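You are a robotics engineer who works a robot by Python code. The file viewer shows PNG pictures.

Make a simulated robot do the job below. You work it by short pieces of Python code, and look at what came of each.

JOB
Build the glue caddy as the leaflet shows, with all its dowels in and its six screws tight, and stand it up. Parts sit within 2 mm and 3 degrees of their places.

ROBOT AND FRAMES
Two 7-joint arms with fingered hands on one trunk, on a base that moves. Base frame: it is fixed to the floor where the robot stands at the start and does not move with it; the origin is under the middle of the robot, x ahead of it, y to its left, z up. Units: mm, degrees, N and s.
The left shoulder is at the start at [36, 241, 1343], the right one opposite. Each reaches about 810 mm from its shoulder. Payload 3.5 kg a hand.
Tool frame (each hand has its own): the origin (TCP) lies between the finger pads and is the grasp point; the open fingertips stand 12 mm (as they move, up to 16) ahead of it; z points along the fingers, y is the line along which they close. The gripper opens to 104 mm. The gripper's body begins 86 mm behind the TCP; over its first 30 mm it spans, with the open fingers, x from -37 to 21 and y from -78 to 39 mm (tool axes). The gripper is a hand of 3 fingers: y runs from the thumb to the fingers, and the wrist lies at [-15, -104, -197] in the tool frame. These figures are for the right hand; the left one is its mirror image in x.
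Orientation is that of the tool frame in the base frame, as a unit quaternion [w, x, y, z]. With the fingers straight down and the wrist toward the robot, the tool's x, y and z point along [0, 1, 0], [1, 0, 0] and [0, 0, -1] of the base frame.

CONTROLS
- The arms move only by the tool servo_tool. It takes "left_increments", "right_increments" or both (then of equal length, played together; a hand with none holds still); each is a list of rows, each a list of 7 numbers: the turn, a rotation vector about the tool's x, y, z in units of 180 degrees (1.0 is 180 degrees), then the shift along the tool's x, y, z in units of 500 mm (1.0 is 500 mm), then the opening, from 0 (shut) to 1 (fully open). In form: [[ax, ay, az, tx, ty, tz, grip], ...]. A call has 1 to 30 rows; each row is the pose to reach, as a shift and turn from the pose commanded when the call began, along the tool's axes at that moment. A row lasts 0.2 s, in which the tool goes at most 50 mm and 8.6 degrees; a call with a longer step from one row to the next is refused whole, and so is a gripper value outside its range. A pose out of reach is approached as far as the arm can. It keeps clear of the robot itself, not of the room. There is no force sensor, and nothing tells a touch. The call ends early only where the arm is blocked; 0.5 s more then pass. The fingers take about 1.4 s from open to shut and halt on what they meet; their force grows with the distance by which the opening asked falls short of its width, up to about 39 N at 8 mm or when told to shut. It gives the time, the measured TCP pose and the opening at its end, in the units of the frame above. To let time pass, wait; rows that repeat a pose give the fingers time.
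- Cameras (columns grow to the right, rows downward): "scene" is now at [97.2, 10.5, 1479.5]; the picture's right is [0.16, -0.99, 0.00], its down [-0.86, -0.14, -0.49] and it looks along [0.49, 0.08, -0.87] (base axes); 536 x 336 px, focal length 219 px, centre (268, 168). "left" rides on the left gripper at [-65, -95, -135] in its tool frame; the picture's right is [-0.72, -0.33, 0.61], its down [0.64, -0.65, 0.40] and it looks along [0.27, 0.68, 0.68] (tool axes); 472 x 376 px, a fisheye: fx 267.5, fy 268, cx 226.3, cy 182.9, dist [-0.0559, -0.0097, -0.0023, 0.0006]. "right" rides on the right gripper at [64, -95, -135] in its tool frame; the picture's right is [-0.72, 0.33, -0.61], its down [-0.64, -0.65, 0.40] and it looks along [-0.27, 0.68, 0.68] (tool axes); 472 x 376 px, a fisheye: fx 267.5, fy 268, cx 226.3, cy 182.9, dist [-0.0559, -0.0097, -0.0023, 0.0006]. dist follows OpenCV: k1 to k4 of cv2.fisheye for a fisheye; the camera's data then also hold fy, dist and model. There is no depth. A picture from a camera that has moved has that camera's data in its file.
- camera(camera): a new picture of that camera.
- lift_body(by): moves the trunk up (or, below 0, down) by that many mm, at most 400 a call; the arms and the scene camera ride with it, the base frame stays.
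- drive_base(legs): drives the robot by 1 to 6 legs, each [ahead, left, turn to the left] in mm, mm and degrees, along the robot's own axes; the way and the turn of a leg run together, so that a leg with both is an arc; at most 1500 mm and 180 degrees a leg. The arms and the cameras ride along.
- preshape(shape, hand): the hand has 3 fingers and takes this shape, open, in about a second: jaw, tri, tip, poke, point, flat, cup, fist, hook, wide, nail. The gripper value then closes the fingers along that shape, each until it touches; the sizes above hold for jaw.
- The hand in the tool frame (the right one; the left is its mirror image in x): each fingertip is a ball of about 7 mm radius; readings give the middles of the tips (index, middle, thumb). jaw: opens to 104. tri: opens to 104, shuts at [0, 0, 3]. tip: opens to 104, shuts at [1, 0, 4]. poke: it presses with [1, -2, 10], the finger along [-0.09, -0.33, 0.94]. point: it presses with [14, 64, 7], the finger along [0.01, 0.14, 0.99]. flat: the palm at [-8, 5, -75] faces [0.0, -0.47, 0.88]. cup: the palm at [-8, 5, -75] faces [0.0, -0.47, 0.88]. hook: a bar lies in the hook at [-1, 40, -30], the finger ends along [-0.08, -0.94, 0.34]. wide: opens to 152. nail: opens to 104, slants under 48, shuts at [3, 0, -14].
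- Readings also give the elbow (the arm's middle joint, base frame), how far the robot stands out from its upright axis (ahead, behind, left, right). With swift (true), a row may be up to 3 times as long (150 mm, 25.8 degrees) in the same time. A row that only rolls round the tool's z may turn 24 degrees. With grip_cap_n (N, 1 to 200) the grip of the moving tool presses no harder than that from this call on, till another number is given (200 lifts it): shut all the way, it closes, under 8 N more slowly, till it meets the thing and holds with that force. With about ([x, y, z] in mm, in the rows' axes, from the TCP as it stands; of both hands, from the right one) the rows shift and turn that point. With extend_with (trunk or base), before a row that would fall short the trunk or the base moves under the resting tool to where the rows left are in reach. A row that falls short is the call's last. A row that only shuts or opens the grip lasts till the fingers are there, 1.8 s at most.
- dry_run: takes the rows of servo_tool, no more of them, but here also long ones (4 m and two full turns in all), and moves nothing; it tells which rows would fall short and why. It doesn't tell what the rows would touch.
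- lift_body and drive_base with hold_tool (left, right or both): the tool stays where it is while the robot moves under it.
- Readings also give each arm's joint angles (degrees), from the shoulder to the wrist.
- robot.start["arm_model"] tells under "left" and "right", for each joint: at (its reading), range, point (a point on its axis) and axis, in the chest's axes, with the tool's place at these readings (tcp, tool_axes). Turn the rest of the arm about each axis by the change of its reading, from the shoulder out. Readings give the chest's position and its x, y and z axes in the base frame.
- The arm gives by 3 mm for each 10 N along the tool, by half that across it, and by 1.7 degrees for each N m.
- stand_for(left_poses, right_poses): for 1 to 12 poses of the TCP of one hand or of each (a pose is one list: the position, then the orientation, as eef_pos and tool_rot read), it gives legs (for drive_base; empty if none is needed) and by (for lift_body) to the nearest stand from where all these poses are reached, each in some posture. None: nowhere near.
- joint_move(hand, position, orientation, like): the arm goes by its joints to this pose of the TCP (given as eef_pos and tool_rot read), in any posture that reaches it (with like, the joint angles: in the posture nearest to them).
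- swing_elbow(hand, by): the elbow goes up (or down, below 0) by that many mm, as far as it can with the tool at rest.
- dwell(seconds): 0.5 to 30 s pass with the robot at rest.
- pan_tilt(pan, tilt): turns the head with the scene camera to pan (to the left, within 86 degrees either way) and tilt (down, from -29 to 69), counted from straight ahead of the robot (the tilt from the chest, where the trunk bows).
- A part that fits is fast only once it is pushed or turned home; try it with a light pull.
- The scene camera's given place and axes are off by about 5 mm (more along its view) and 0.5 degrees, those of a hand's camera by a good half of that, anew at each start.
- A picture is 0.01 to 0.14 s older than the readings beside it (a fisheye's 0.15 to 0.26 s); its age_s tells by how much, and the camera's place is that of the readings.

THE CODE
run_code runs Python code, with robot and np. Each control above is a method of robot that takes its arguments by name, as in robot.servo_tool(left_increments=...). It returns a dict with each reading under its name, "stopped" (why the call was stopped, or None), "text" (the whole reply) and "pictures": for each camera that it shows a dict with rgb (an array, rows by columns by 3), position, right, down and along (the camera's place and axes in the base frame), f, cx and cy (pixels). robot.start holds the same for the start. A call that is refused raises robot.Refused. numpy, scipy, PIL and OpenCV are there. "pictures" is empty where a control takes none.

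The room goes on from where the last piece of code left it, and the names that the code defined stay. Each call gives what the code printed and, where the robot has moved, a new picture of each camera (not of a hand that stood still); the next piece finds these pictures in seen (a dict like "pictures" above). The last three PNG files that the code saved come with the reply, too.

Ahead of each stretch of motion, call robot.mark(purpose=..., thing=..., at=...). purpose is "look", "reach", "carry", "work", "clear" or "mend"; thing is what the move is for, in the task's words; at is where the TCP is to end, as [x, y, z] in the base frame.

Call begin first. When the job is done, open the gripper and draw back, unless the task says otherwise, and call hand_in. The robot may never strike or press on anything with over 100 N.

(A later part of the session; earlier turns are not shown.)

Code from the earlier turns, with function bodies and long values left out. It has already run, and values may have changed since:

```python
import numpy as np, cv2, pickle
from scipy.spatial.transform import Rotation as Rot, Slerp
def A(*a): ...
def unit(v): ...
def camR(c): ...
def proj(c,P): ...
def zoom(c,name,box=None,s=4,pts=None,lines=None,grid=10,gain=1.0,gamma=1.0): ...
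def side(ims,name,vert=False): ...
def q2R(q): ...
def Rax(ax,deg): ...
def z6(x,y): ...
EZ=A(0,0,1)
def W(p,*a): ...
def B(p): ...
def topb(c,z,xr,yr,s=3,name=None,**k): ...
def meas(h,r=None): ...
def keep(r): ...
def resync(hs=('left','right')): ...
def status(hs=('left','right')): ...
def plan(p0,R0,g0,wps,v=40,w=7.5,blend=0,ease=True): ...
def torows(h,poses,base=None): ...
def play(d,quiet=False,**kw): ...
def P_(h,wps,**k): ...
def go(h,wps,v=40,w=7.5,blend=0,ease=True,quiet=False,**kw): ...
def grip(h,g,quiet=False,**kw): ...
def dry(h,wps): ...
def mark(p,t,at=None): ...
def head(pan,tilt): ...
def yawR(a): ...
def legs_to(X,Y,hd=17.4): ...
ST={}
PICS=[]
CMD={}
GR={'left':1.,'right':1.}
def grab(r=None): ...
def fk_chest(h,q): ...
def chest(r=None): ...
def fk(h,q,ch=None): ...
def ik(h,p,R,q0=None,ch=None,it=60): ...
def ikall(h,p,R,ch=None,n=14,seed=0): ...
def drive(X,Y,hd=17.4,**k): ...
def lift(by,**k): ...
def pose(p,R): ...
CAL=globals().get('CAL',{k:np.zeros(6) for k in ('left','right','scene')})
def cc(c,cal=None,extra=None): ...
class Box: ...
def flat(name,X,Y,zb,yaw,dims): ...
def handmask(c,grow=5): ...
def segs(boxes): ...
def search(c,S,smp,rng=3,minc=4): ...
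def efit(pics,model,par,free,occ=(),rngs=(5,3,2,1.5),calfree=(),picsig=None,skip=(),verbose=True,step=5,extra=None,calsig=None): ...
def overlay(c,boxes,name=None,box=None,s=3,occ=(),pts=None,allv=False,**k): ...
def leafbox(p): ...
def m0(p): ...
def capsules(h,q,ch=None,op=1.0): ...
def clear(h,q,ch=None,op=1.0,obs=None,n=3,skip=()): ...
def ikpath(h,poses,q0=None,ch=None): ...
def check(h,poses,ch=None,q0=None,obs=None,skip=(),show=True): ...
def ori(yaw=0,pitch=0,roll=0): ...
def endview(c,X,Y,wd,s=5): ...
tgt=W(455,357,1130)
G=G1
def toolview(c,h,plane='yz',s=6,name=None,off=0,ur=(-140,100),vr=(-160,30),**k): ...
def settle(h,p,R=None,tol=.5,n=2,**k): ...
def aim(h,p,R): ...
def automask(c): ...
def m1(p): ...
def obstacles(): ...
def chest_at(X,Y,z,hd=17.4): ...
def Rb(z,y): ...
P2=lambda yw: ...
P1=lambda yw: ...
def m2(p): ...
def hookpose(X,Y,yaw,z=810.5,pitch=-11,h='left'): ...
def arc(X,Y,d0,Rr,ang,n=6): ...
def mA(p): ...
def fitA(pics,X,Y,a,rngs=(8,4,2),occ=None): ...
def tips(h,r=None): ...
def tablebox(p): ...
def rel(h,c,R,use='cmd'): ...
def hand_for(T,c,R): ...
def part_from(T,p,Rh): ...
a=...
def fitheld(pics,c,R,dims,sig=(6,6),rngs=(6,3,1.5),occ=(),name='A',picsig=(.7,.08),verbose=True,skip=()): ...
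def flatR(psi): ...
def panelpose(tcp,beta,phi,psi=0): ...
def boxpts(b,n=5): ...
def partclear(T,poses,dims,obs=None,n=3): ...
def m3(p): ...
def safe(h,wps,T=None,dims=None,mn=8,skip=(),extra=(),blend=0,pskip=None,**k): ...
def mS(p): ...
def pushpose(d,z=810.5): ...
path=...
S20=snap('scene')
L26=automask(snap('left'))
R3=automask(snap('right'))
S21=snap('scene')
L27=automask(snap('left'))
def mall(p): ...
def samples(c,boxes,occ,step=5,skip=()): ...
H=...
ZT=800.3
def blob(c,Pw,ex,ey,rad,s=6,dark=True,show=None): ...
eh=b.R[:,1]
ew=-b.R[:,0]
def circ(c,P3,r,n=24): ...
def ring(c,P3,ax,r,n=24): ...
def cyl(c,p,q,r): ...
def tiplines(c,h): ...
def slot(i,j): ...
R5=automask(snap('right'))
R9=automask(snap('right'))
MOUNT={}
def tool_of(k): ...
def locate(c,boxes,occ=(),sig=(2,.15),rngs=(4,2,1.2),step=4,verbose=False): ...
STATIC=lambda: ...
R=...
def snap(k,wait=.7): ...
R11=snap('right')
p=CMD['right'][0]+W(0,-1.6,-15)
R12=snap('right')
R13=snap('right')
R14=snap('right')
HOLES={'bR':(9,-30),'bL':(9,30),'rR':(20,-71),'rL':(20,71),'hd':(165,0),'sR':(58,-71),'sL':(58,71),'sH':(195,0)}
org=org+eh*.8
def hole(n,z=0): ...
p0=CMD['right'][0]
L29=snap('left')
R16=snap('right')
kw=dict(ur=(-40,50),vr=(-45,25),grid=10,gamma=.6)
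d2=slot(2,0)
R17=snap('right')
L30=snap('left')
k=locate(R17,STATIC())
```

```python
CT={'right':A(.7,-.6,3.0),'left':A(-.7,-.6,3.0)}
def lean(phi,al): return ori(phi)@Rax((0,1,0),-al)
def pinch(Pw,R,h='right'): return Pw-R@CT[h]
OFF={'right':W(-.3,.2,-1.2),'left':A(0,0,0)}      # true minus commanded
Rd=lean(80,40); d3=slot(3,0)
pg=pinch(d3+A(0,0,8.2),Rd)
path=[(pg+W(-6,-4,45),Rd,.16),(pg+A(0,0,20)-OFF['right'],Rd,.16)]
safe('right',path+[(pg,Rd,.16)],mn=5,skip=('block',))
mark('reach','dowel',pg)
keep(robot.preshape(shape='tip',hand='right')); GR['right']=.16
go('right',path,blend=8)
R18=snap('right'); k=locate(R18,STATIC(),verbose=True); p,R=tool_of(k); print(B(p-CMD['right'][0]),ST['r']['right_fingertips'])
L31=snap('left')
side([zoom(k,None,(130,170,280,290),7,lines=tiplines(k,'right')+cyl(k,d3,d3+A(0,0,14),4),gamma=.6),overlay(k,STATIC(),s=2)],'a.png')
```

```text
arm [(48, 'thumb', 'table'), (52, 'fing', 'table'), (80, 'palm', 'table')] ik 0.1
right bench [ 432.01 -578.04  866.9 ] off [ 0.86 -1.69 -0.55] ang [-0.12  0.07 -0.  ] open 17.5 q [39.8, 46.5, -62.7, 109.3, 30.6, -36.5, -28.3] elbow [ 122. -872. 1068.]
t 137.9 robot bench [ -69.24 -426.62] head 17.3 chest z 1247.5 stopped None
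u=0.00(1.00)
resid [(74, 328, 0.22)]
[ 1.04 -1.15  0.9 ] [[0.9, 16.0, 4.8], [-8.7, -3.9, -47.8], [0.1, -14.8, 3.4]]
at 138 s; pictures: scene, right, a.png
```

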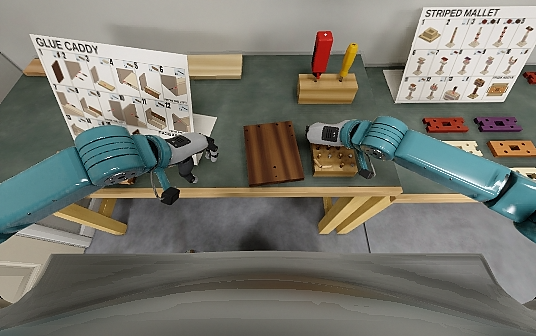

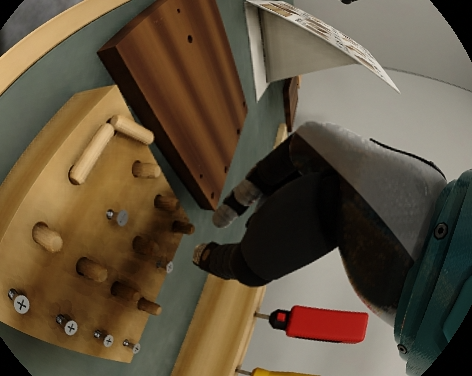

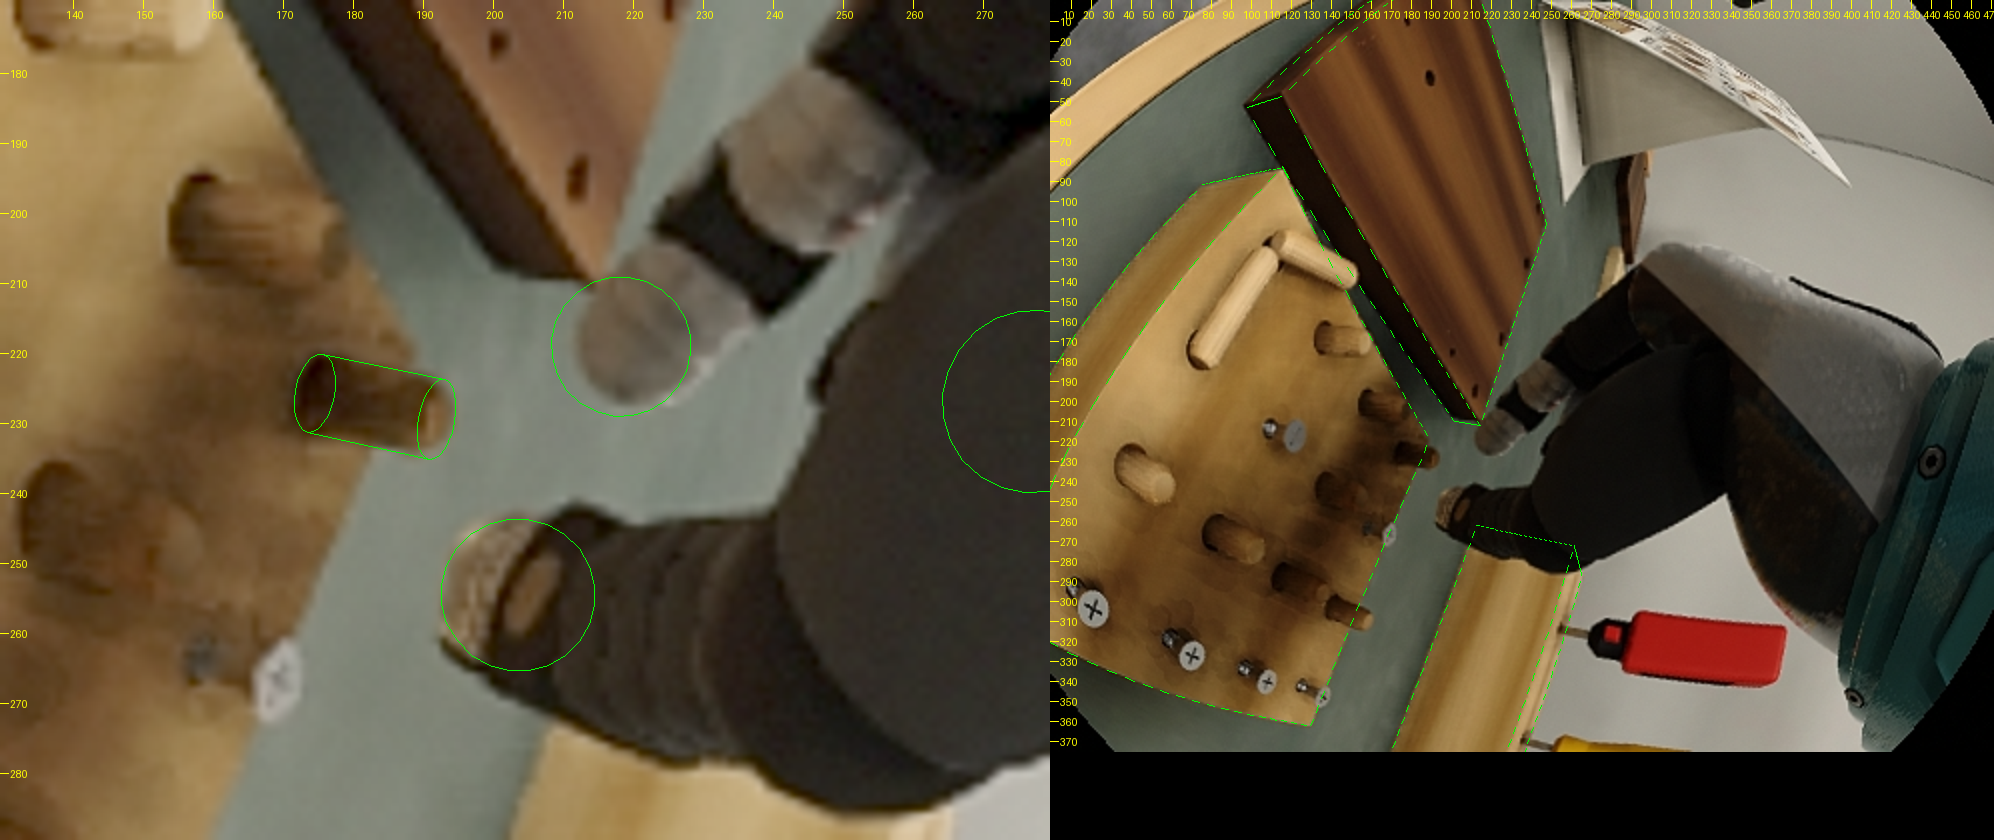

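```python
def m4(p):
    z=p['zt']
    return [Box('side',W(p['AX'],p['AY'],z+p['sT']/2),flatR(p['Aa']),(p['sW'],p['sH'],p['sT'])),flat('block',p['kX'],p['kY'],z,p['ka'],(p['kW'],p['kW'],p['kT'])),flat('rack',p['cX'],p['cY'],z,p['ca'],(p['cW'],p['cL'],p['cT']))]
R12_=R12
CP=[R3,R5,R9,R11,R12,R14,R16,R17,R18,L26,L27,S21,S20]
for c in CP: c.pop('use',None)
for c in (R3,R5,R9): automask(c)
sig=A(1.2,1.2,1.2,.12,.12,.12)
H2,cal,cams=efit(CP,m4,H,dict(zt=.5,AX=2,AY=2,Aa=1,kX=2,kY=2,ka=1,cX=2,cY=2,ca=1,kW=1,kT=1,sW=1,sH=1,sT=1,cW=1,cL=1,cT=1),rngs=(2.5,1.3),calfree=('right',),calsig=sig,picsig=(.65,.08),step=5,verbose=2,occ=[leafbox(G)])
```

```text
zt=800.37(0.39) AX=410.27(0.41) AY=-441.35(0.36) Aa=7.16(0.07) kX=387.38(0.40) kY=-622.61(0.40) ka=-0.58(0.07) cX=649.68(0.70) cY=-631.51(0.53) ca=-0.32(0.19) kW=120.51(0.22) kT=35.43(0.14) sW=160.18(0.24) sH=210.50(0.32) sT=17.68(0.14) cW=70.28(0.45) cL=189.85(0.59) cT=69.89(0.17)
cal right [ 0.72 -0.06  2.91 -0.04 -0.09 -0.11] [0.41 0.38 0.44 0.06 0.05 0.05]
resid [(53, 253, 0.15), (57, 268, 0.12), (61, 280, 0.07), (64, 265, 0.07), (65, 256, 0.08), (67, 265, 0.06), (70, 257, 0.08), (72, 287, 0.09), (74, 309, 0.09), (52, 84, 0.42), (55, 250, 0.21), (54, 121, 0.12), (51, 114, 0.11)]
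[[ 0.22 -0.25  0.17  0.02 -0.07 -0.09]
 [-0.33 -0.58 -0.25  0.1  -0.03 -0.06]
 [-0.33 -0.55  0.16  0.09 -0.06 -0.08]
 [-0.72 -0.24 -0.44  0.01 -0.03  0.06]
 [-0.09 -0.05 -0.27 -0.04  0.04  0.13]
 [ 0.93  0.09 -0.06  0.03  0.08  0.01]
 [-0.33  0.45 -0.32 -0.07  0.02  0.05]
 [-0.11 -0.02  0.04 -0.03  0.    0.05]
 [ 0.77  1.32  0.78 -0.11  0.07 -0.05]
 [ 1.82 -0.47  0.04  0.04  0.17  0.02]
 [-0.07  0.13  0.17 -0.05  0.    0.01]
 [ 0.3  -0.08  0.03  0.01  0.05 -0.02]
 [ 0.21 -0.   -0.04 -0.01  0.03 -0.01]]
at 138 s; pictures: none, as the robot has not moved
```

```python
CAL.update(cal); H=H2
for k_ in ('kX','kY','ka','cX','cY'): G[k_]=H[k_]
def remount(h):
    Ps=[];Rs=[];sp=set()
    for c in PICS:
        if c['name']!=h: continue
        key=tuple(np.round(c['position'],0))
        if key in sp: continue
        sp.add(key); k=cc(c); p=A(c[h+'_eef_pos']); R=q2R(c[h+'_tool_rot']); Ps.append((k['position']-p)@R); Rs.append(R.T@camR(k))
    MOUNT[h]=(np.mean(Ps,0),Rot.from_matrix(Rs).mean().as_matrix()); print(h,MOUNT[h][0],len(Ps))
remount('right')
STATIC=lambda:m4(H)
def slot(i,j): return W(H['kX'],H['kY'],ZT+35.3)+Rax(EZ,H['ka'])@W(-45+30*i,45-30*j,0)
def tiplines(k,h):
    if k['name']==h: p,R=tool_of(k)
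    else: p,R=A(k[h+'_eef_pos']),q2R(k[h+'_tool_rot'])
    return [circ(k,p+R@A(t),7) for t in k[h+'_fingertips']]
d3=slot(3,0); k=locate(R18,STATIC()); p,R=tool_of(k); off=p-CMD['right'][0]; print(B(off))
off=.7*off+.3*(meas('right')[0]-CMD['right'][0])
pg=pinch(d3+A(0,0,8.2),Rd)
go('right',[(pg-off,Rd,.16)],v=10)
R19=snap('right'); k=locate(R19,STATIC()); p,R=tool_of(k); print('pinch - dowel',B(p+R@CT['right']-d3))
zoom(k,'a.png',(165,190,255,280),10,lines=tiplines(k,'right')+cyl(k,d3,d3+A(0,0,14),4),gamma=.55)
```

```text
right [  63.75  -93.47 -134.1 ] 15
[ 1.88 -1.61  1.06]
right bench [ 429.55 -574.86  846.8 ] off [-0.44  0.74  0.83] ang [-0.14 -0.03 -0.01] open 17.1 q [37.6, 45.0, -63.0, 106.6, 28.0, -34.2, -28.3] elbow [ 119. -867. 1058.]
t 139.4 robot bench [ -69.24 -426.62] head 17.3 chest z 1247.6 stopped None
pinch - dowel [-1.38  2.15  8.15]
at 140 s; pictures: scene, right, a.png
```

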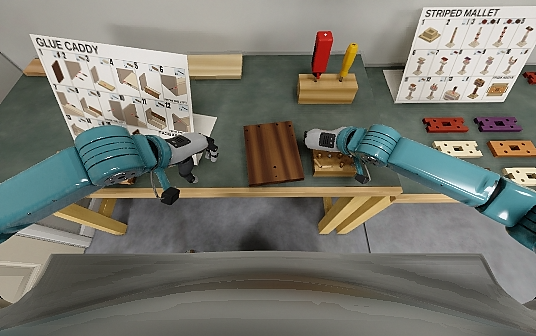

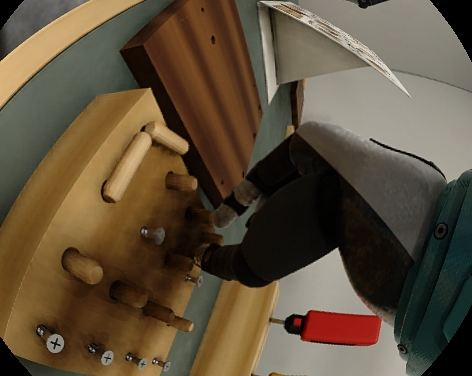

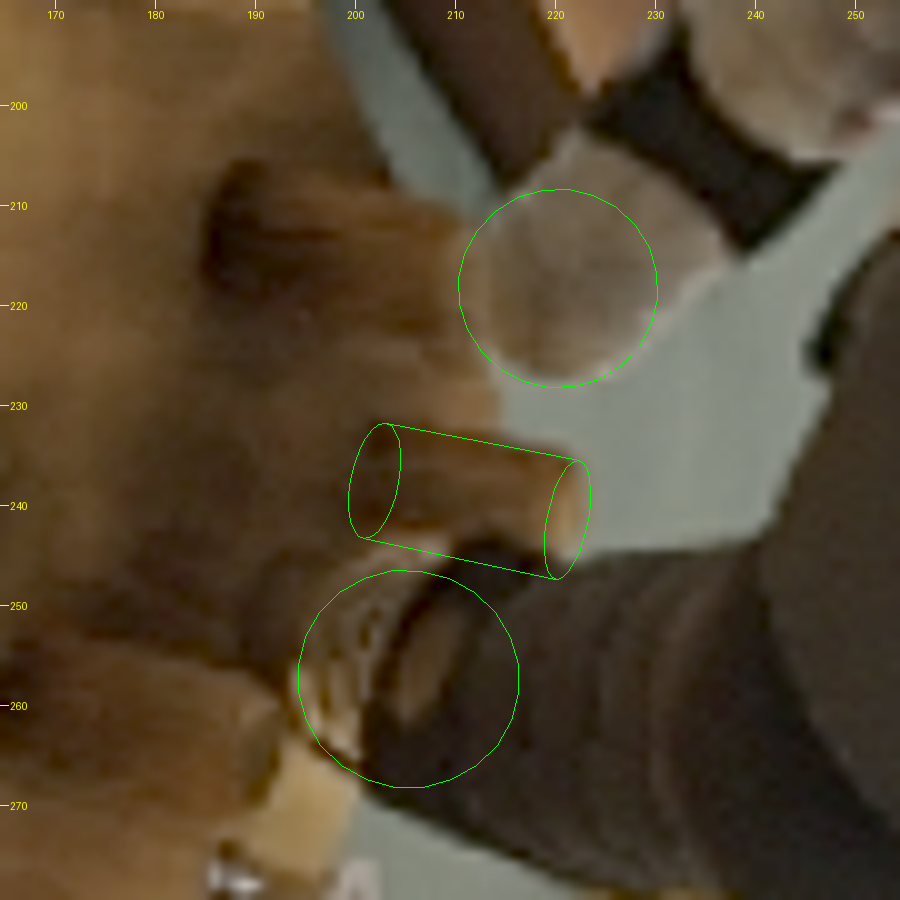

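```python
def where(h='right',boxes=None,occ=()):
    c=snap(h); k=locate(c,boxes or STATIC(),occ=occ); p,R=tool_of(k); return k,p,R
def nudge(h,d,**kw): return go(h,[(CMD[h][0]+d,None,None)],quiet=True,**kw)
nudge('right',W(1.4,-1.9,0))
k,p,R=where(); e=B(p+R@CT['right']-d3); print('pinch - dowel',e)
if abs(e[0])<.6:
    grip('right',0,grip_cap_n=5); print(ST['r']['right_fingertips'])
    k1,p,R=where(); print(B(p+R@CT['right']-d3))
    mark('carry','dowel',d3+A(0,0,45))
    go('right',[(CMD['right'][0]+A(0,0,10),None,0)],v=6); print(ST['r']['right_fingertips'])
    k2,p,R=where(); e=B(p+R@CT['right']-d3); print(e)
    side([zoom(k1,None,(165,190,255,280),9,lines=cyl(k1,d3,d3+A(0,0,14),4),gamma=.55),zoom(k2,None,(165,190,255,280),9,lines=cyl(k2,d3,d3+A(0,0,14+e[2]-8.2),4),gamma=.55)],'a.png')
```

```text
pinch - dowel [0.02 0.95 9.29]
right bench [ 431.19 -576.32  846.8 ] off [-0.2   1.18  0.83] ang [-0.11 -0.08 -0.11] open 5.8 q [37.8, 45.2, -63.1, 106.3, 28.4, -33.9, -28.5] elbow [ 119. -868. 1059.]
t 143.1 robot bench [ -69.24 -426.62] head 17.3 chest z 1247.2 stopped None
[[-0.4, 13.9, 3.7], [-8.7, -3.9, -47.8], [-1.7, -8.8, 4.4]]
[-0.17  0.84  8.53]
right bench [ 432.33 -576.67  855.8 ] off [ 0.95  0.82 -0.17] ang [-0.22 -0.05 -0.15] open 7.6 q [38.7, 45.7, -63.0, 107.5, 29.4, -35.0, -28.5] elbow [ 120. -872. 1060.]
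t 144.0 robot bench [ -69.24 -426.62] head 17.3 chest z 1248.1 stopped None
[[0.8, 10.7, 4.2], [-7.4, -4.2, -53.0], [-0.1, -9.7, 1.7]]
[ 0.26  0.09 16.3 ]
at 144 s; pictures: scene, right, a.png
```

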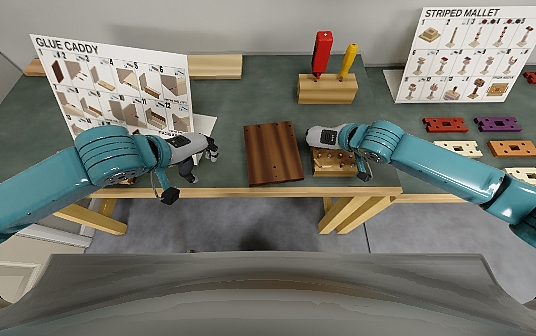

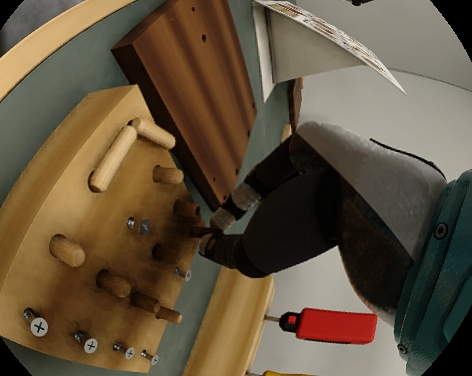

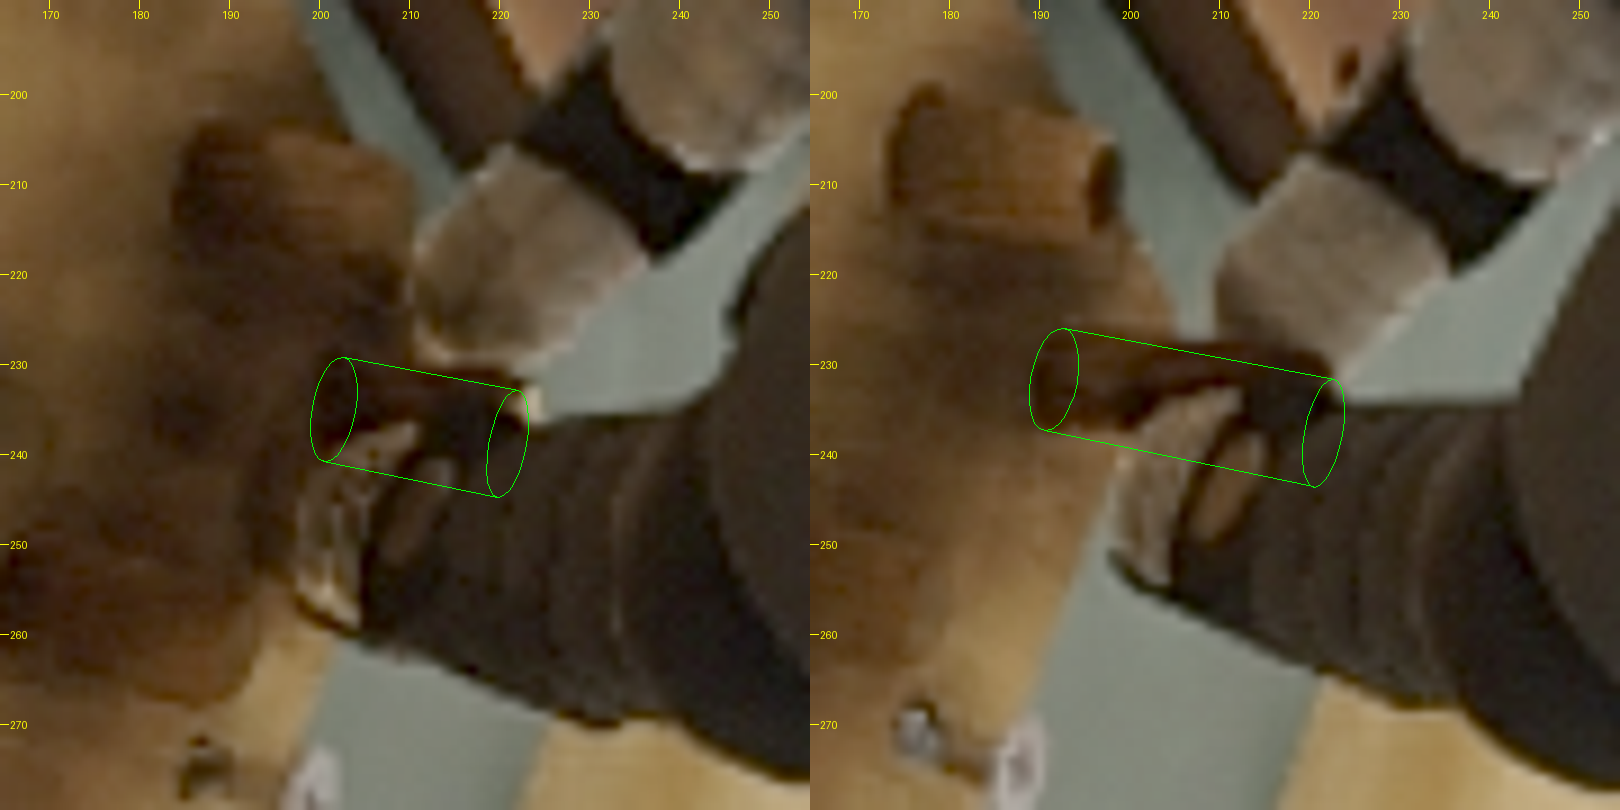

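```python
DD=unit(Rd.T@-EZ)
def heldview(k,h='right',top=6,ln=30,d=None,r=4,s=7,box=(160,195,250,275),extra=[]):
    p,R=tool_of(k); d=DD if d is None else d; a=p+R@(CT[h]-d*top)
    return zoom(k,None,box,s,lines=cyl(k,a,a+R@d*ln,r)+extra,gamma=.55)
ims=[]
for dz in (6,5):
    nudge('right',A(0,0,dz)); k,p,R=where(); print(B(p+R@CT['right']-d3),ST['r']['right_opening'],ST['r']['right_fingertips']); ims.append(heldview(k,s=9))
    if ST['r']['right_opening']<5: break
side(ims,'a.png')
```

```text
[ 0.52  0.23 20.79] 5.7 [[0.8, 10.7, 4.2], [-8.0, -4.1, -52.7], [-0.1, -9.7, 1.7]]
[ 0.56  0.2  29.13] 6.6 [[0.9, 10.2, 3.7], [-8.0, -4.1, -52.7], [-1.1, -8.7, 3.5]]
at 145 s; pictures: scene, right, a.png
```

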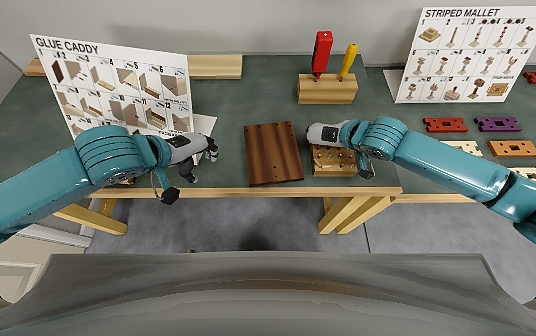

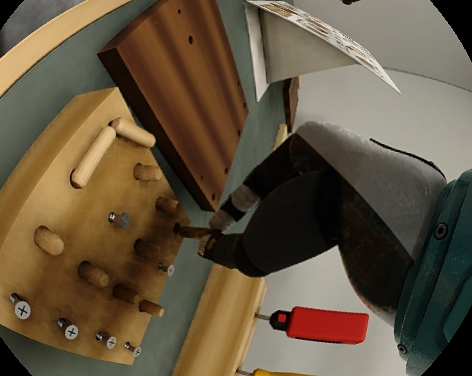

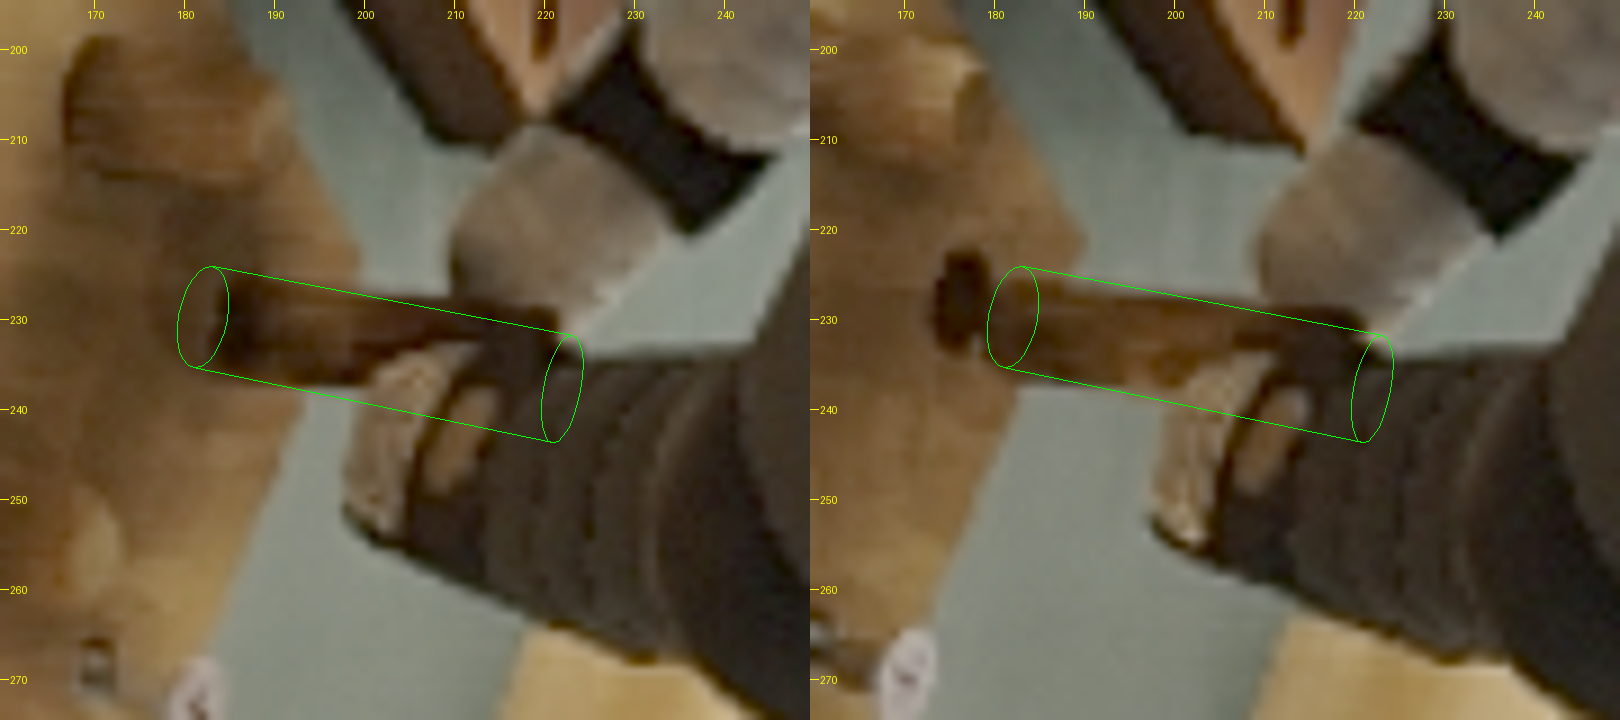

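```python
def setframe(H_):
    global org,eh,ew
    b=m4(H_)[0]; eh=b.R[:,1]; ew=-b.R[:,0]; org=b.c-eh*105; org[2]=ZT+18
setframe(H)
for c in (R3,R11,R17):
    k=locate(c,STATIC()); print([((blob(k,hole(n),eh,ew,4)[0]-hole(n))@np.stack([eh,ew],1)).round(2) for n in ('bR','bL','rR','rL','hd')])
off=p-CMD['right'][0]
hv=pinch(hole('bR',24+5),Rd)
path=[(CMD['right'][0]+W(6,6,12),None,0),(hv+W(-15,-30,26)-off,None,0),(hv-off,None,0)]
safe('right',path+[(hv+A(0,0,-20),None,0)],mn=2,skip=('table',),blend=8)
mark('carry','dowel',hv+A(0,0,-18))
go('right',path,v=25,blend=8); print(ST['r']['right_fingertips'])
k,p,R=where(); print(B(p+R@CT['right']-hole('bR')))
L32=snap('left'); kl=locate(L32,STATIC()); a=p+R@(CT['right']-DD*6); u=proj(kl,hole('bR',10))
side([heldview(k,s=9,extra=[ring(k,hole('bR'),EZ,4)]),zoom(kl,None,(u[0]-40,u[1]-40,u[0]+40,u[1]+40),9,lines=cyl(kl,a,a+R@DD*30,4)+[ring(kl,hole('bR'),EZ,4)],gamma=.7)],'a.png')
```

```text
[array([-0.1 ,  0.32]), array([ 0.15, -0.01]), array([-0.11,  0.34]), array([ 0.23, -0.06]), array([-0.21,  0.04])]
[array([0.18, 0.12]), array([-0.  , -0.06]), array([0.35, 0.03]), array([ 0.  , -0.08]), array([ 0.29, -0.08])]
[array([0.08, 0.23]), array([ 0.05, -0.01]), array([0.15, 0.2 ]), array([-0.07, -0.08]), array([0.17, 0.01])]
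arm [(28, 'thumb', 'block'), (29, 'cam', 'block'), (37, 'fing', 'block')] ik 0.1
right bench [ 507.15 -456.65  852.6 ] off [-0.11  2.15  3.06] ang [-0.36 -0.02 -0.08] open 5.9 q [49.0, 20.1, -66.0, 82.6, 28.7, -38.1, -31.2] elbow [ 194. -752. 1044.]
t 147.4 robot bench [ -69.24 -426.62] head 17.3 chest z 1248.1 stopped None
[[0.5, 10.9, 2.8], [-8.0, -4.1, -52.7], [-1.1, -8.7, 3.5]]
[-0.16 -1.97 32.39]
at 147 s; pictures: scene, right, a.png
```

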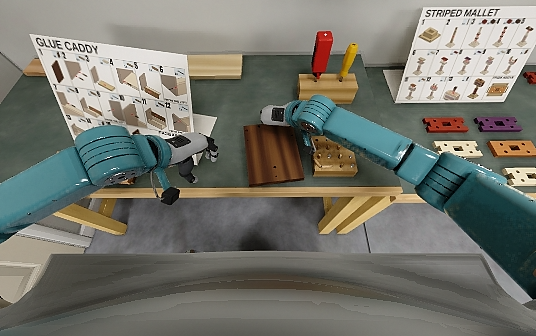

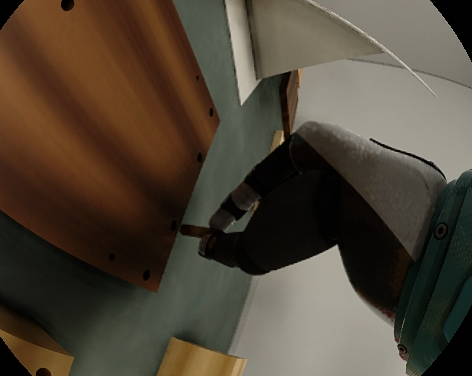

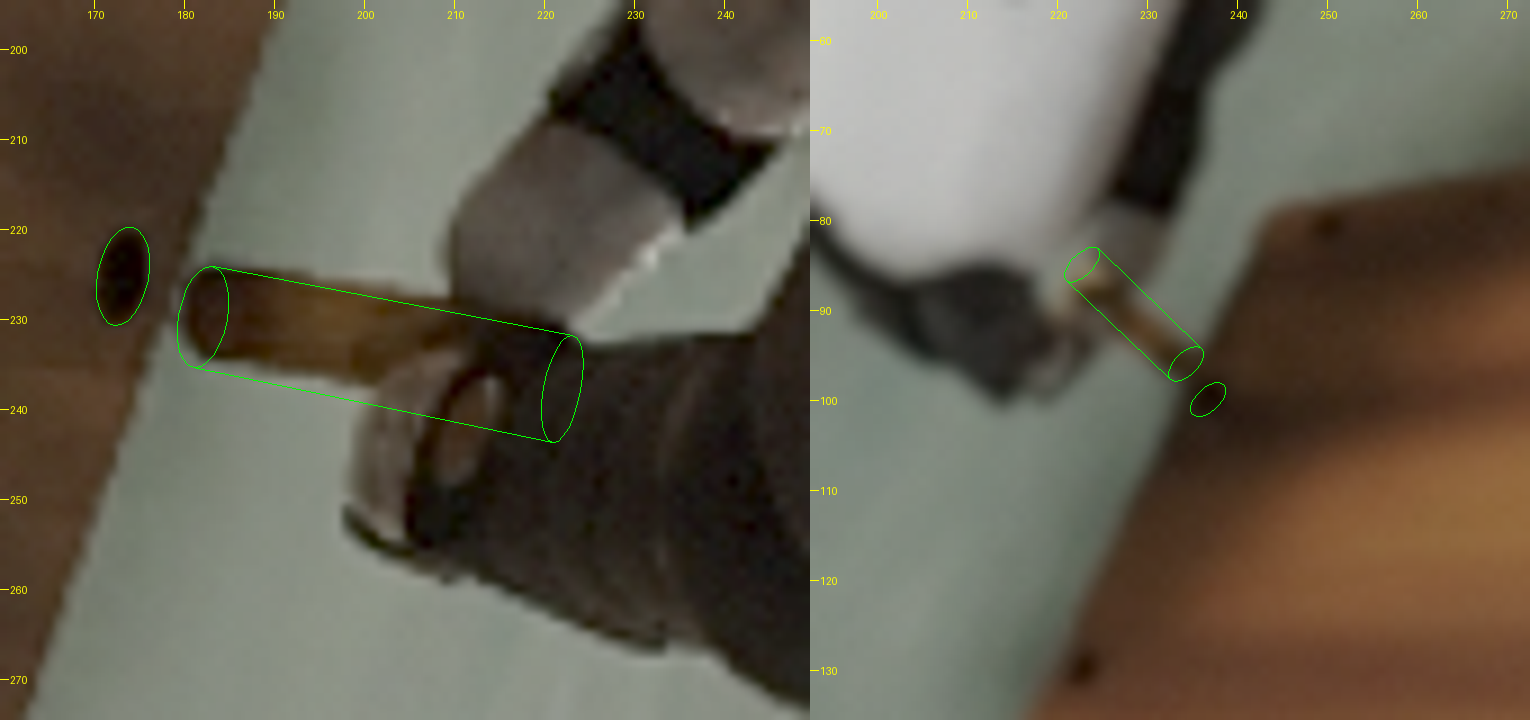

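View /workdir/runs/start0

```text
138M	/workdir/runs/start0
412K	/workdir/runs/start0/a.png
616K	/workdir/runs/start0/b.png
440K	/workdir/runs/start0/c.png
8.0K	/workdir/runs/start0/lib.py
8.0K	/workdir/runs/start0/lib2.py
4.0K	/workdir/runs/start0/lib3.py
8.0K	/workdir/runs/start0/lib4.py
4.0K	/workdir/runs/start0/lib5.py
4.0K	/workdir/runs/start0/now.json
54M	/workdir/runs/start0/pics
4.0K	/workdir/runs/start0/pics/000_left.json
236K	/workdir/runs/start0/pics/000_left.png
4.0K	/workdir/runs/start0/pics/000_right.json
240K	/workdir/runs/start0/pics/000_right.png
4.0K	/workdir/runs/start0/pics/000_scene.json
260K	/workdir/runs/start0/pics/000_scene.png
4.0K	/workdir/runs/start0/pics/001_left.json
240K	/workdir/runs/start0/pics/001_left.png
4.0K	/workdir/runs/start0/pics/001_right.json
244K	/workdir/runs/start0/pics/001_right.png
4.0K	/workdir/runs/start0/pics/001_scene.json
260K	/workdir/runs/start0/pics/001_scene.png
4.0K	/workdir/runs/start0/pics/003_left.json
240K	/workdir/runs/start0/pics/003_left.png
4.0K	/workdir/runs/start0/pics/003_right.json
244K	/workdir/runs/start0/pics/003_right.png
4.0K	/workdir/runs/start0/pics/003_scene.json
252K	/workdir/runs/start0/pics/003_scene.png
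4.0K	/workdir/runs/start0/pics/006_left.json
232K	/workdir/runs/start0/pics/006_left.png
4.0K	/workdir/runs/start0/pics/006_right.json
248K	/workdir/runs/start0/pics/006_right.png
4.0K	/workdir/runs/start0/pics/006_scene.json
252K	/workdir/runs/start0/pics/006_scene.png
4.0K	/workdir/runs/start0/pics/012_left.json
236K	/workdir/runs/start0/pics/012_left.png
4.0K	/workdir/runs/start0/pics/012_right.json
248K	/workdir/runs/start0/pics/012_right.png
4.0K	/workdir/runs/start0/pics/012_scene.json
252K	/workdir/runs/start0/pics/012_scene.png
4.0K	/workdir/runs/start0/pics/016_left.json
228K	/workdir/runs/start0/pics/016_left.png
4.0K	/workdir/runs/start0/pics/017_scene.json
256K	/workdir/runs/start0/pics/017_scene.png
4.0K	/workdir/runs/start0/pics/018_left.json
228K	/workdir/runs/start0/pics/018_left.png
4.0K	/workdir/runs/start0/pics/018_right.json
244K	/workdir/runs/start0/pics/018_right.png
4.0K	/workdir/runs/start0/pics/018_scene.json
256K	/workdir/runs/start0/pics/018_scene.png
4.0K	/workdir/runs/start0/pics/028_left.json
228K	/workdir/runs/start0/pics/028_left.png
4.0K	/workdir/runs/start0/pics/028_right.json
248K	/workdir/runs/start0/pics/028_right.png
4.0K	/workdir/runs/start0/pics/028_scene.json
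256K	/workdir/runs/start0/pics/028_scene.png
4.0K	/workdir/runs/start0/pics/032_left.json
220K	/workdir/runs/start0/pics/032_left.png
4.0K	/workdir/runs/start0/pics/033_scene.json
248K	/workdir/runs/start0/pics/033_scene.png
4.0K	/workdir/runs/start0/pics/034_left.json
212K	/workdir/runs/start0/pics/034_left.png
4.0K	/workdir/runs/start0/pics/034_right.json
232K	/workdir/runs/start0/pics/034_right.png
4.0K	/workdir/runs/start0/pics/034_scene.json
248K	/workdir/runs/start0/pics/034_scene.png
4.0K	/workdir/runs/start0/pics/035_right.json
232K	/workdir/runs/start0/pics/035_right.png
4.0K	/workdir/runs/start0/pics/038_left.json
212K	/workdir/runs/start0/pics/038_left.png
4.0K	/workdir/runs/start0/pics/038_right.json
232K	/workdir/runs/start0/pics/038_right.png
4.0K	/workdir/runs/start0/pics/038_scene.json
248K	/workdir/runs/start0/pics/038_scene.png
4.0K	/workdir/runs/start0/pics/041_left.json
208K	/workdir/runs/start0/pics/041_left.png
4.0K	/workdir/runs/start0/pics/042_left.json
212K	/workdir/runs/start0/pics/042_left.png
4.0K	/workdir/runs/start0/pics/042_right.json
232K	/workdir/runs/start0/pics/042_right.png
4.0K	/workdir/runs/start0/pics/042_scene.json
252K	/workdir/runs/start0/pics/042_scene.png
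4.0K	/workdir/runs/start0/pics/043_left.json
208K	/workdir/runs/start0/pics/043_left.png
4.0K	/workdir/runs/start0/pics/046_left.json
212K	/workdir/runs/start0/pics/046_left.png
4.0K	/workdir/runs/start0/pics/047_left.json
216K	/workdir/runs/start0/pics/047_left.png
4.0K	/workdir/runs/start0/pics/047_right.json
236K	/workdir/runs/start0/pics/047_right.png
4.0K	/workdir/runs/start0/pics/047_scene.json
244K	/workdir/runs/start0/pics/047_scene.png
4.0K	/workdir/runs/start0/pics/049_left.json
232K	/workdir/runs/start0/pics/049_left.png
4.0K	/workdir/runs/start0/pics/050_scene.json
240K	/workdir/runs/start0/pics/050_scene.png
4.0K	/workdir/runs/start0/pics/051_left.json
232K	/workdir/runs/start0/pics/051_left.png
4.0K	/workdir/runs/start0/pics/051_right.json
240K	/workdir/runs/start0/pics/051_right.png
4.0K	/workdir/runs/start0/pics/051_scene.json
240K	/workdir/runs/start0/pics/051_scene.png
4.0K	/workdir/runs/start0/pics/056_left.json
220K	/workdir/runs/start0/pics/056_left.png
4.0K	/workdir/runs/start0/pics/057_scene.json
244K	/workdir/runs/start0/pics/057_scene.png
4.0K	/workdir/runs/start0/pics/058_left.json
216K	/workdir/runs/start0/pics/058_left.png
4.0K	/workdir/runs/start0/pics/058_right.json
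236K	/workdir/runs/start0/pics/058_right.png
4.0K	/workdir/runs/start0/pics/058_scene.json
244K	/workdir/runs/start0/pics/058_scene.png
4.0K	/workdir/runs/start0/pics/059_left.json
216K	/workdir/runs/start0/pics/059_left.png
4.0K	/workdir/runs/start0/pics/060_left.json
220K	/workdir/runs/start0/pics/060_left.png
4.0K	/workdir/runs/start0/pics/063_left.json
216K	/workdir/runs/start0/pics/063_left.png
4.0K	/workdir/runs/start0/pics/065_left.json
212K	/workdir/runs/start0/pics/065_left.png
4.0K	/workdir/runs/start0/pics/065_right.json
236K	/workdir/runs/start0/pics/065_right.png
4.0K	/workdir/runs/start0/pics/065_scene.json
244K	/workdir/runs/start0/pics/065_scene.png
4.0K	/workdir/runs/start0/pics/069_left.json
220K	/workdir/runs/start0/pics/069_left.png
4.0K	/workdir/runs/start0/pics/069_right.json
240K	/workdir/runs/start0/pics/069_right.png
4.0K	/workdir/runs/start0/pics/069_scene.json
244K	/workdir/runs/start0/pics/069_scene.png
4.0K	/workdir/runs/start0/pics/072_left.json
232K	/workdir/runs/start0/pics/072_left.png
4.0K	/workdir/runs/start0/pics/073_left.json
232K	/workdir/runs/start0/pics/073_left.png
4.0K	/workdir/runs/start0/pics/073_right.json
240K	/workdir/runs/start0/pics/073_right.png
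4.0K	/workdir/runs/start0/pics/073_scene.json
240K	/workdir/runs/start0/pics/073_scene.png
4.0K	/workdir/runs/start0/pics/077_left.json
212K	/workdir/runs/start0/pics/077_left.png
4.0K	/workdir/runs/start0/pics/077_right.json
240K	/workdir/runs/start0/pics/077_right.png
4.0K	/workdir/runs/start0/pics/077_scene.json
240K	/workdir/runs/start0/pics/077_scene.png
4.0K	/workdir/runs/start0/pics/083_left.json
200K	/workdir/runs/start0/pics/083_left.png
4.0K	/workdir/runs/start0/pics/084_left.json
208K	/workdir/runs/start0/pics/084_left.png
4.0K	/workdir/runs/start0/pics/084_right.json
236K	/workdir/runs/start0/pics/084_right.png
4.0K	/workdir/runs/start0/pics/084_scene.json
248K	/workdir/runs/start0/pics/084_scene.png
4.0K	/workdir/runs/start0/pics/087_left.json
204K	/workdir/runs/start0/pics/087_left.png
4.0K	/workdir/runs/start0/pics/088_scene.json
248K	/workdir/runs/start0/pics/088_scene.png
4.0K	/workdir/runs/start0/pics/089_left.json
200K	/workdir/runs/start0/pics/089_left.png
4.0K	/workdir/runs/start0/pics/089_right.json
240K	/workdir/runs/start0/pics/089_right.png
4.0K	/workdir/runs/start0/pics/089_scene.json
248K	/workdir/runs/start0/pics/089_scene.png
4.0K	/workdir/runs/start0/pics/091_left.json
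200K	/workdir/runs/start0/pics/091_left.png
4.0K	/workdir/runs/start0/pics/091_right.json
236K	/workdir/runs/start0/pics/091_right.png
4.0K	/workdir/runs/start0/pics/091_scene.json
248K	/workdir/runs/start0/pics/091_scene.png
4.0K	/workdir/runs/start0/pics/094_left.json
192K	/workdir/runs/start0/pics/094_left.png
4.0K	/workdir/runs/start0/pics/095_scene.json
248K	/workdir/runs/start0/pics/095_scene.png
4.0K	/workdir/runs/start0/pics/096_left.json
192K	/workdir/runs/start0/pics/096_left.png
4.0K	/workdir/runs/start0/pics/096_right.json
236K	/workdir/runs/start0/pics/096_right.png
4.0K	/workdir/runs/start0/pics/096_scene.json
248K	/workdir/runs/start0/pics/096_scene.png
< truncated lines 180-282 >
272K	/workdir/runs/start0/pics/147_scene.png
4.0K	/workdir/runs/start0/pics/150_left.json
232K	/workdir/runs/start0/pics/150_left.png
4.0K	/workdir/runs/start0/pics/151_scene.json
276K	/workdir/runs/start0/pics/151_scene.png
4.0K	/workdir/runs/start0/pics/152_left.json
224K	/workdir/runs/start0/pics/152_left.png
4.0K	/workdir/runs/start0/pics/152_right.json
248K	/workdir/runs/start0/pics/152_right.png
4.0K	/workdir/runs/start0/pics/152_scene.json
276K	/workdir/runs/start0/pics/152_scene.png
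4.0K	/workdir/runs/start0/pics/154_left.json
224K	/workdir/runs/start0/pics/154_left.png
4.0K	/workdir/runs/start0/pics/154_right.json
248K	/workdir/runs/start0/pics/154_right.png
4.0K	/workdir/runs/start0/pics/154_scene.json
276K	/workdir/runs/start0/pics/154_scene.png
4.0K	/workdir/runs/start0/pics/158_scene.json
276K	/workdir/runs/start0/pics/158_scene.png
4.0K	/workdir/runs/start0/pics/159_left.json
232K	/workdir/runs/start0/pics/159_left.png
4.0K	/workdir/runs/start0/pics/160_left.json
232K	/workdir/runs/start0/pics/160_left.png
4.0K	/workdir/runs/start0/pics/160_right.json
252K	/workdir/runs/start0/pics/160_right.png
4.0K	/workdir/runs/start0/pics/160_scene.json
276K	/workdir/runs/start0/pics/160_scene.png
4.0K	/workdir/runs/start0/pics/164_scene.json
272K	/workdir/runs/start0/pics/164_scene.png
4.0K	/workdir/runs/start0/pics/165_left.json
228K	/workdir/runs/start0/pics/165_left.png
4.0K	/workdir/runs/start0/pics/166_left.json
232K	/workdir/runs/start0/pics/166_left.png
4.0K	/workdir/runs/start0/pics/166_right.json
252K	/workdir/runs/start0/pics/166_right.png
4.0K	/workdir/runs/start0/pics/166_scene.json
272K	/workdir/runs/start0/pics/166_scene.png
4.0K	/workdir/runs/start0/pics/174_right.json
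244K	/workdir/runs/start0/pics/174_right.png
4.0K	/workdir/runs/start0/pics/175_scene.json
276K	/workdir/runs/start0/pics/175_scene.png
4.0K	/workdir/runs/start0/pics/176_left.json
232K	/workdir/runs/start0/pics/176_left.png
4.0K	/workdir/runs/start0/pics/177_left.json
228K	/workdir/runs/start0/pics/177_left.png
4.0K	/workdir/runs/start0/pics/177_right.json
248K	/workdir/runs/start0/pics/177_right.png
4.0K	/workdir/runs/start0/pics/177_scene.json
276K	/workdir/runs/start0/pics/177_scene.png
4.0K	/workdir/runs/start0/pics/179_right.json
240K	/workdir/runs/start0/pics/179_right.png
4.0K	/workdir/runs/start0/pics/180_left.json
228K	/workdir/runs/start0/pics/180_left.png
4.0K	/workdir/runs/start0/pics/180_right.json
236K	/workdir/runs/start0/pics/180_right.png
4.0K	/workdir/runs/start0/pics/180_scene.json
272K	/workdir/runs/start0/pics/180_scene.png
4.0K	/workdir/runs/start0/pics/182_right.json
240K	/workdir/runs/start0/pics/182_right.png
4.0K	/workdir/runs/start0/pics/183_left.json
228K	/workdir/runs/start0/pics/183_left.png
4.0K	/workdir/runs/start0/pics/183_right.json
236K	/workdir/runs/start0/pics/183_right.png
4.0K	/workdir/runs/start0/pics/183_scene.json
272K	/workdir/runs/start0/pics/183_scene.png
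4.0K	/workdir/runs/start0/pics/185_right.json
240K	/workdir/runs/start0/pics/185_right.png
4.0K	/workdir/runs/start0/pics/187_right.json
240K	/workdir/runs/start0/pics/187_right.png
4.0K	/workdir/runs/start0/pics/189_right.json
240K	/workdir/runs/start0/pics/189_right.png
4.0K	/workdir/runs/start0/pics/190_left.json
228K	/workdir/runs/start0/pics/190_left.png
4.0K	/workdir/runs/start0/pics/190_right.json
244K	/workdir/runs/start0/pics/190_right.png
4.0K	/workdir/runs/start0/pics/190_scene.json
272K	/workdir/runs/start0/pics/190_scene.png
4.0K	/workdir/runs/start0/pics/191_right.json
244K	/workdir/runs/start0/pics/191_right.png
4.0K	/workdir/runs/start0/pics/192_left.json
228K	/workdir/runs/start0/pics/192_left.png
4.0K	/workdir/runs/start0/pics/195_right.json
240K	/workdir/runs/start0/pics/195_right.png
4.0K	/workdir/runs/start0/pics/196_left.json
228K	/workdir/runs/start0/pics/196_left.png
4.0K	/workdir/runs/start0/pics/196_right.json
240K	/workdir/runs/start0/pics/196_right.png
4.0K	/workdir/runs/start0/pics/196_scene.json
272K	/workdir/runs/start0/pics/196_scene.png
4.0K	/workdir/runs/start0/pics/197_right.json
244K	/workdir/runs/start0/pics/197_right.png
4.0K	/workdir/runs/start0/pics/199_right.json
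240K	/workdir/runs/start0/pics/199_right.png
4.0K	/workdir/runs/start0/pics/201_right.json
244K	/workdir/runs/start0/pics/201_right.png
4.0K	/workdir/runs/start0/pics/203_right.json
240K	/workdir/runs/start0/pics/203_right.png
4.0K	/workdir/runs/start0/pics/204_left.json
232K	/workdir/runs/start0/pics/204_left.png
4.0K	/workdir/runs/start0/pics/204_right.json
244K	/workdir/runs/start0/pics/204_right.png
4.0K	/workdir/runs/start0/pics/204_scene.json
272K	/workdir/runs/start0/pics/204_scene.png
4.0K	/workdir/runs/start0/pics/206_right.json
240K	/workdir/runs/start0/pics/206_right.png
4.0K	/workdir/runs/start0/pics/207_left.json
228K	/workdir/runs/start0/pics/207_left.png
4.0K	/workdir/runs/start0/pics/207_right.json
248K	/workdir/runs/start0/pics/207_right.png
4.0K	/workdir/runs/start0/pics/207_scene.json
272K	/workdir/runs/start0/pics/207_scene.png
4.0K	/workdir/runs/start0/pics/208_left.json
228K	/workdir/runs/start0/pics/208_left.png
4.0K	/workdir/runs/start0/pics/209_right.json
240K	/workdir/runs/start0/pics/209_right.png
4.0K	/workdir/runs/start0/pics/210_scene.json
272K	/workdir/runs/start0/pics/210_scene.png
4.0K	/workdir/runs/start0/pics/214_right.json
236K	/workdir/runs/start0/pics/214_right.png
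4.0K	/workdir/runs/start0/pics/215_left.json
232K	/workdir/runs/start0/pics/215_left.png
4.0K	/workdir/runs/start0/pics/216_left.json
232K	/workdir/runs/start0/pics/216_left.png
4.0K	/workdir/runs/start0/pics/216_right.json
236K	/workdir/runs/start0/pics/216_right.png
4.0K	/workdir/runs/start0/pics/216_scene.json
276K	/workdir/runs/start0/pics/216_scene.png
4.0K	/workdir/runs/start0/pics/220_right.json
244K	/workdir/runs/start0/pics/220_right.png
4.0K	/workdir/runs/start0/pics/221_left.json
228K	/workdir/runs/start0/pics/221_left.png
4.0K	/workdir/runs/start0/pics/222_left.json
228K	/workdir/runs/start0/pics/222_left.png
4.0K	/workdir/runs/start0/pics/222_right.json
240K	/workdir/runs/start0/pics/222_right.png
4.0K	/workdir/runs/start0/pics/222_scene.json
268K	/workdir/runs/start0/pics/222_scene.png
4.0K	/workdir/runs/start0/pics/224_right.json
240K	/workdir/runs/start0/pics/224_right.png
4.0K	/workdir/runs/start0/pics/225_left.json
224K	/workdir/runs/start0/pics/225_left.png
4.0K	/workdir/runs/start0/pics/225_right.json
240K	/workdir/runs/start0/pics/225_right.png
4.0K	/workdir/runs/start0/pics/225_scene.json
272K	/workdir/runs/start0/pics/225_scene.png
4.0K	/workdir/runs/start0/pics/227_right.json
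244K	/workdir/runs/start0/pics/227_right.png
4.0K	/workdir/runs/start0/pics/229_right.json
236K	/workdir/runs/start0/pics/229_right.png
4.0K	/workdir/runs/start0/pics/231_right.json
240K	/workdir/runs/start0/pics/231_right.png
4.0K	/workdir/runs/start0/pics/232_left.json
232K	/workdir/runs/start0/pics/232_left.png
4.0K	/workdir/runs/start0/pics/232_right.json
240K	/workdir/runs/start0/pics/232_right.png
4.0K	/workdir/runs/start0/pics/232_scene.json
268K	/workdir/runs/start0/pics/232_scene.png
4.0K	/workdir/runs/start0/pics/234_right.json
244K	/workdir/runs/start0/pics/234_right.png
4.0K	/workdir/runs/start0/pics/236_right.json
240K	/workdir/runs/start0/pics/236_right.png
4.0K	/workdir/runs/start0/pics/237_left.json
228K	/workdir/runs/start0/pics/237_left.png
4.0K	/workdir/runs/start0/pics/237_right.json
244K	/workdir/runs/start0/pics/237_right.png
4.0K	/workdir/runs/start0/pics/237_scene.json
268K	/workdir/runs/start0/pics/237_scene.png
4.0K	/workdir/runs/start0/pics/240_right.json
212K	/workdir/runs/start0/pics/240_right.png
4.0K	/workdir/runs/start0/pics/241_left.json
232K	/workdir/runs/start0/pics/241_left.png
4.0K	/workdir/runs/start0/pics/242_left.json
232K	/workdir/runs/start0/pics/242_left.png
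4.0K	/workdir/runs/start0/pics/242_right.json
208K	/workdir/runs/start0/pics/242_right.png
4.0K	/workdir/runs/start0/pics/242_scene.json
272K	/workdir/runs/start0/pics/242_scene.png
0	/workdir/runs/start0/printed.txt
```

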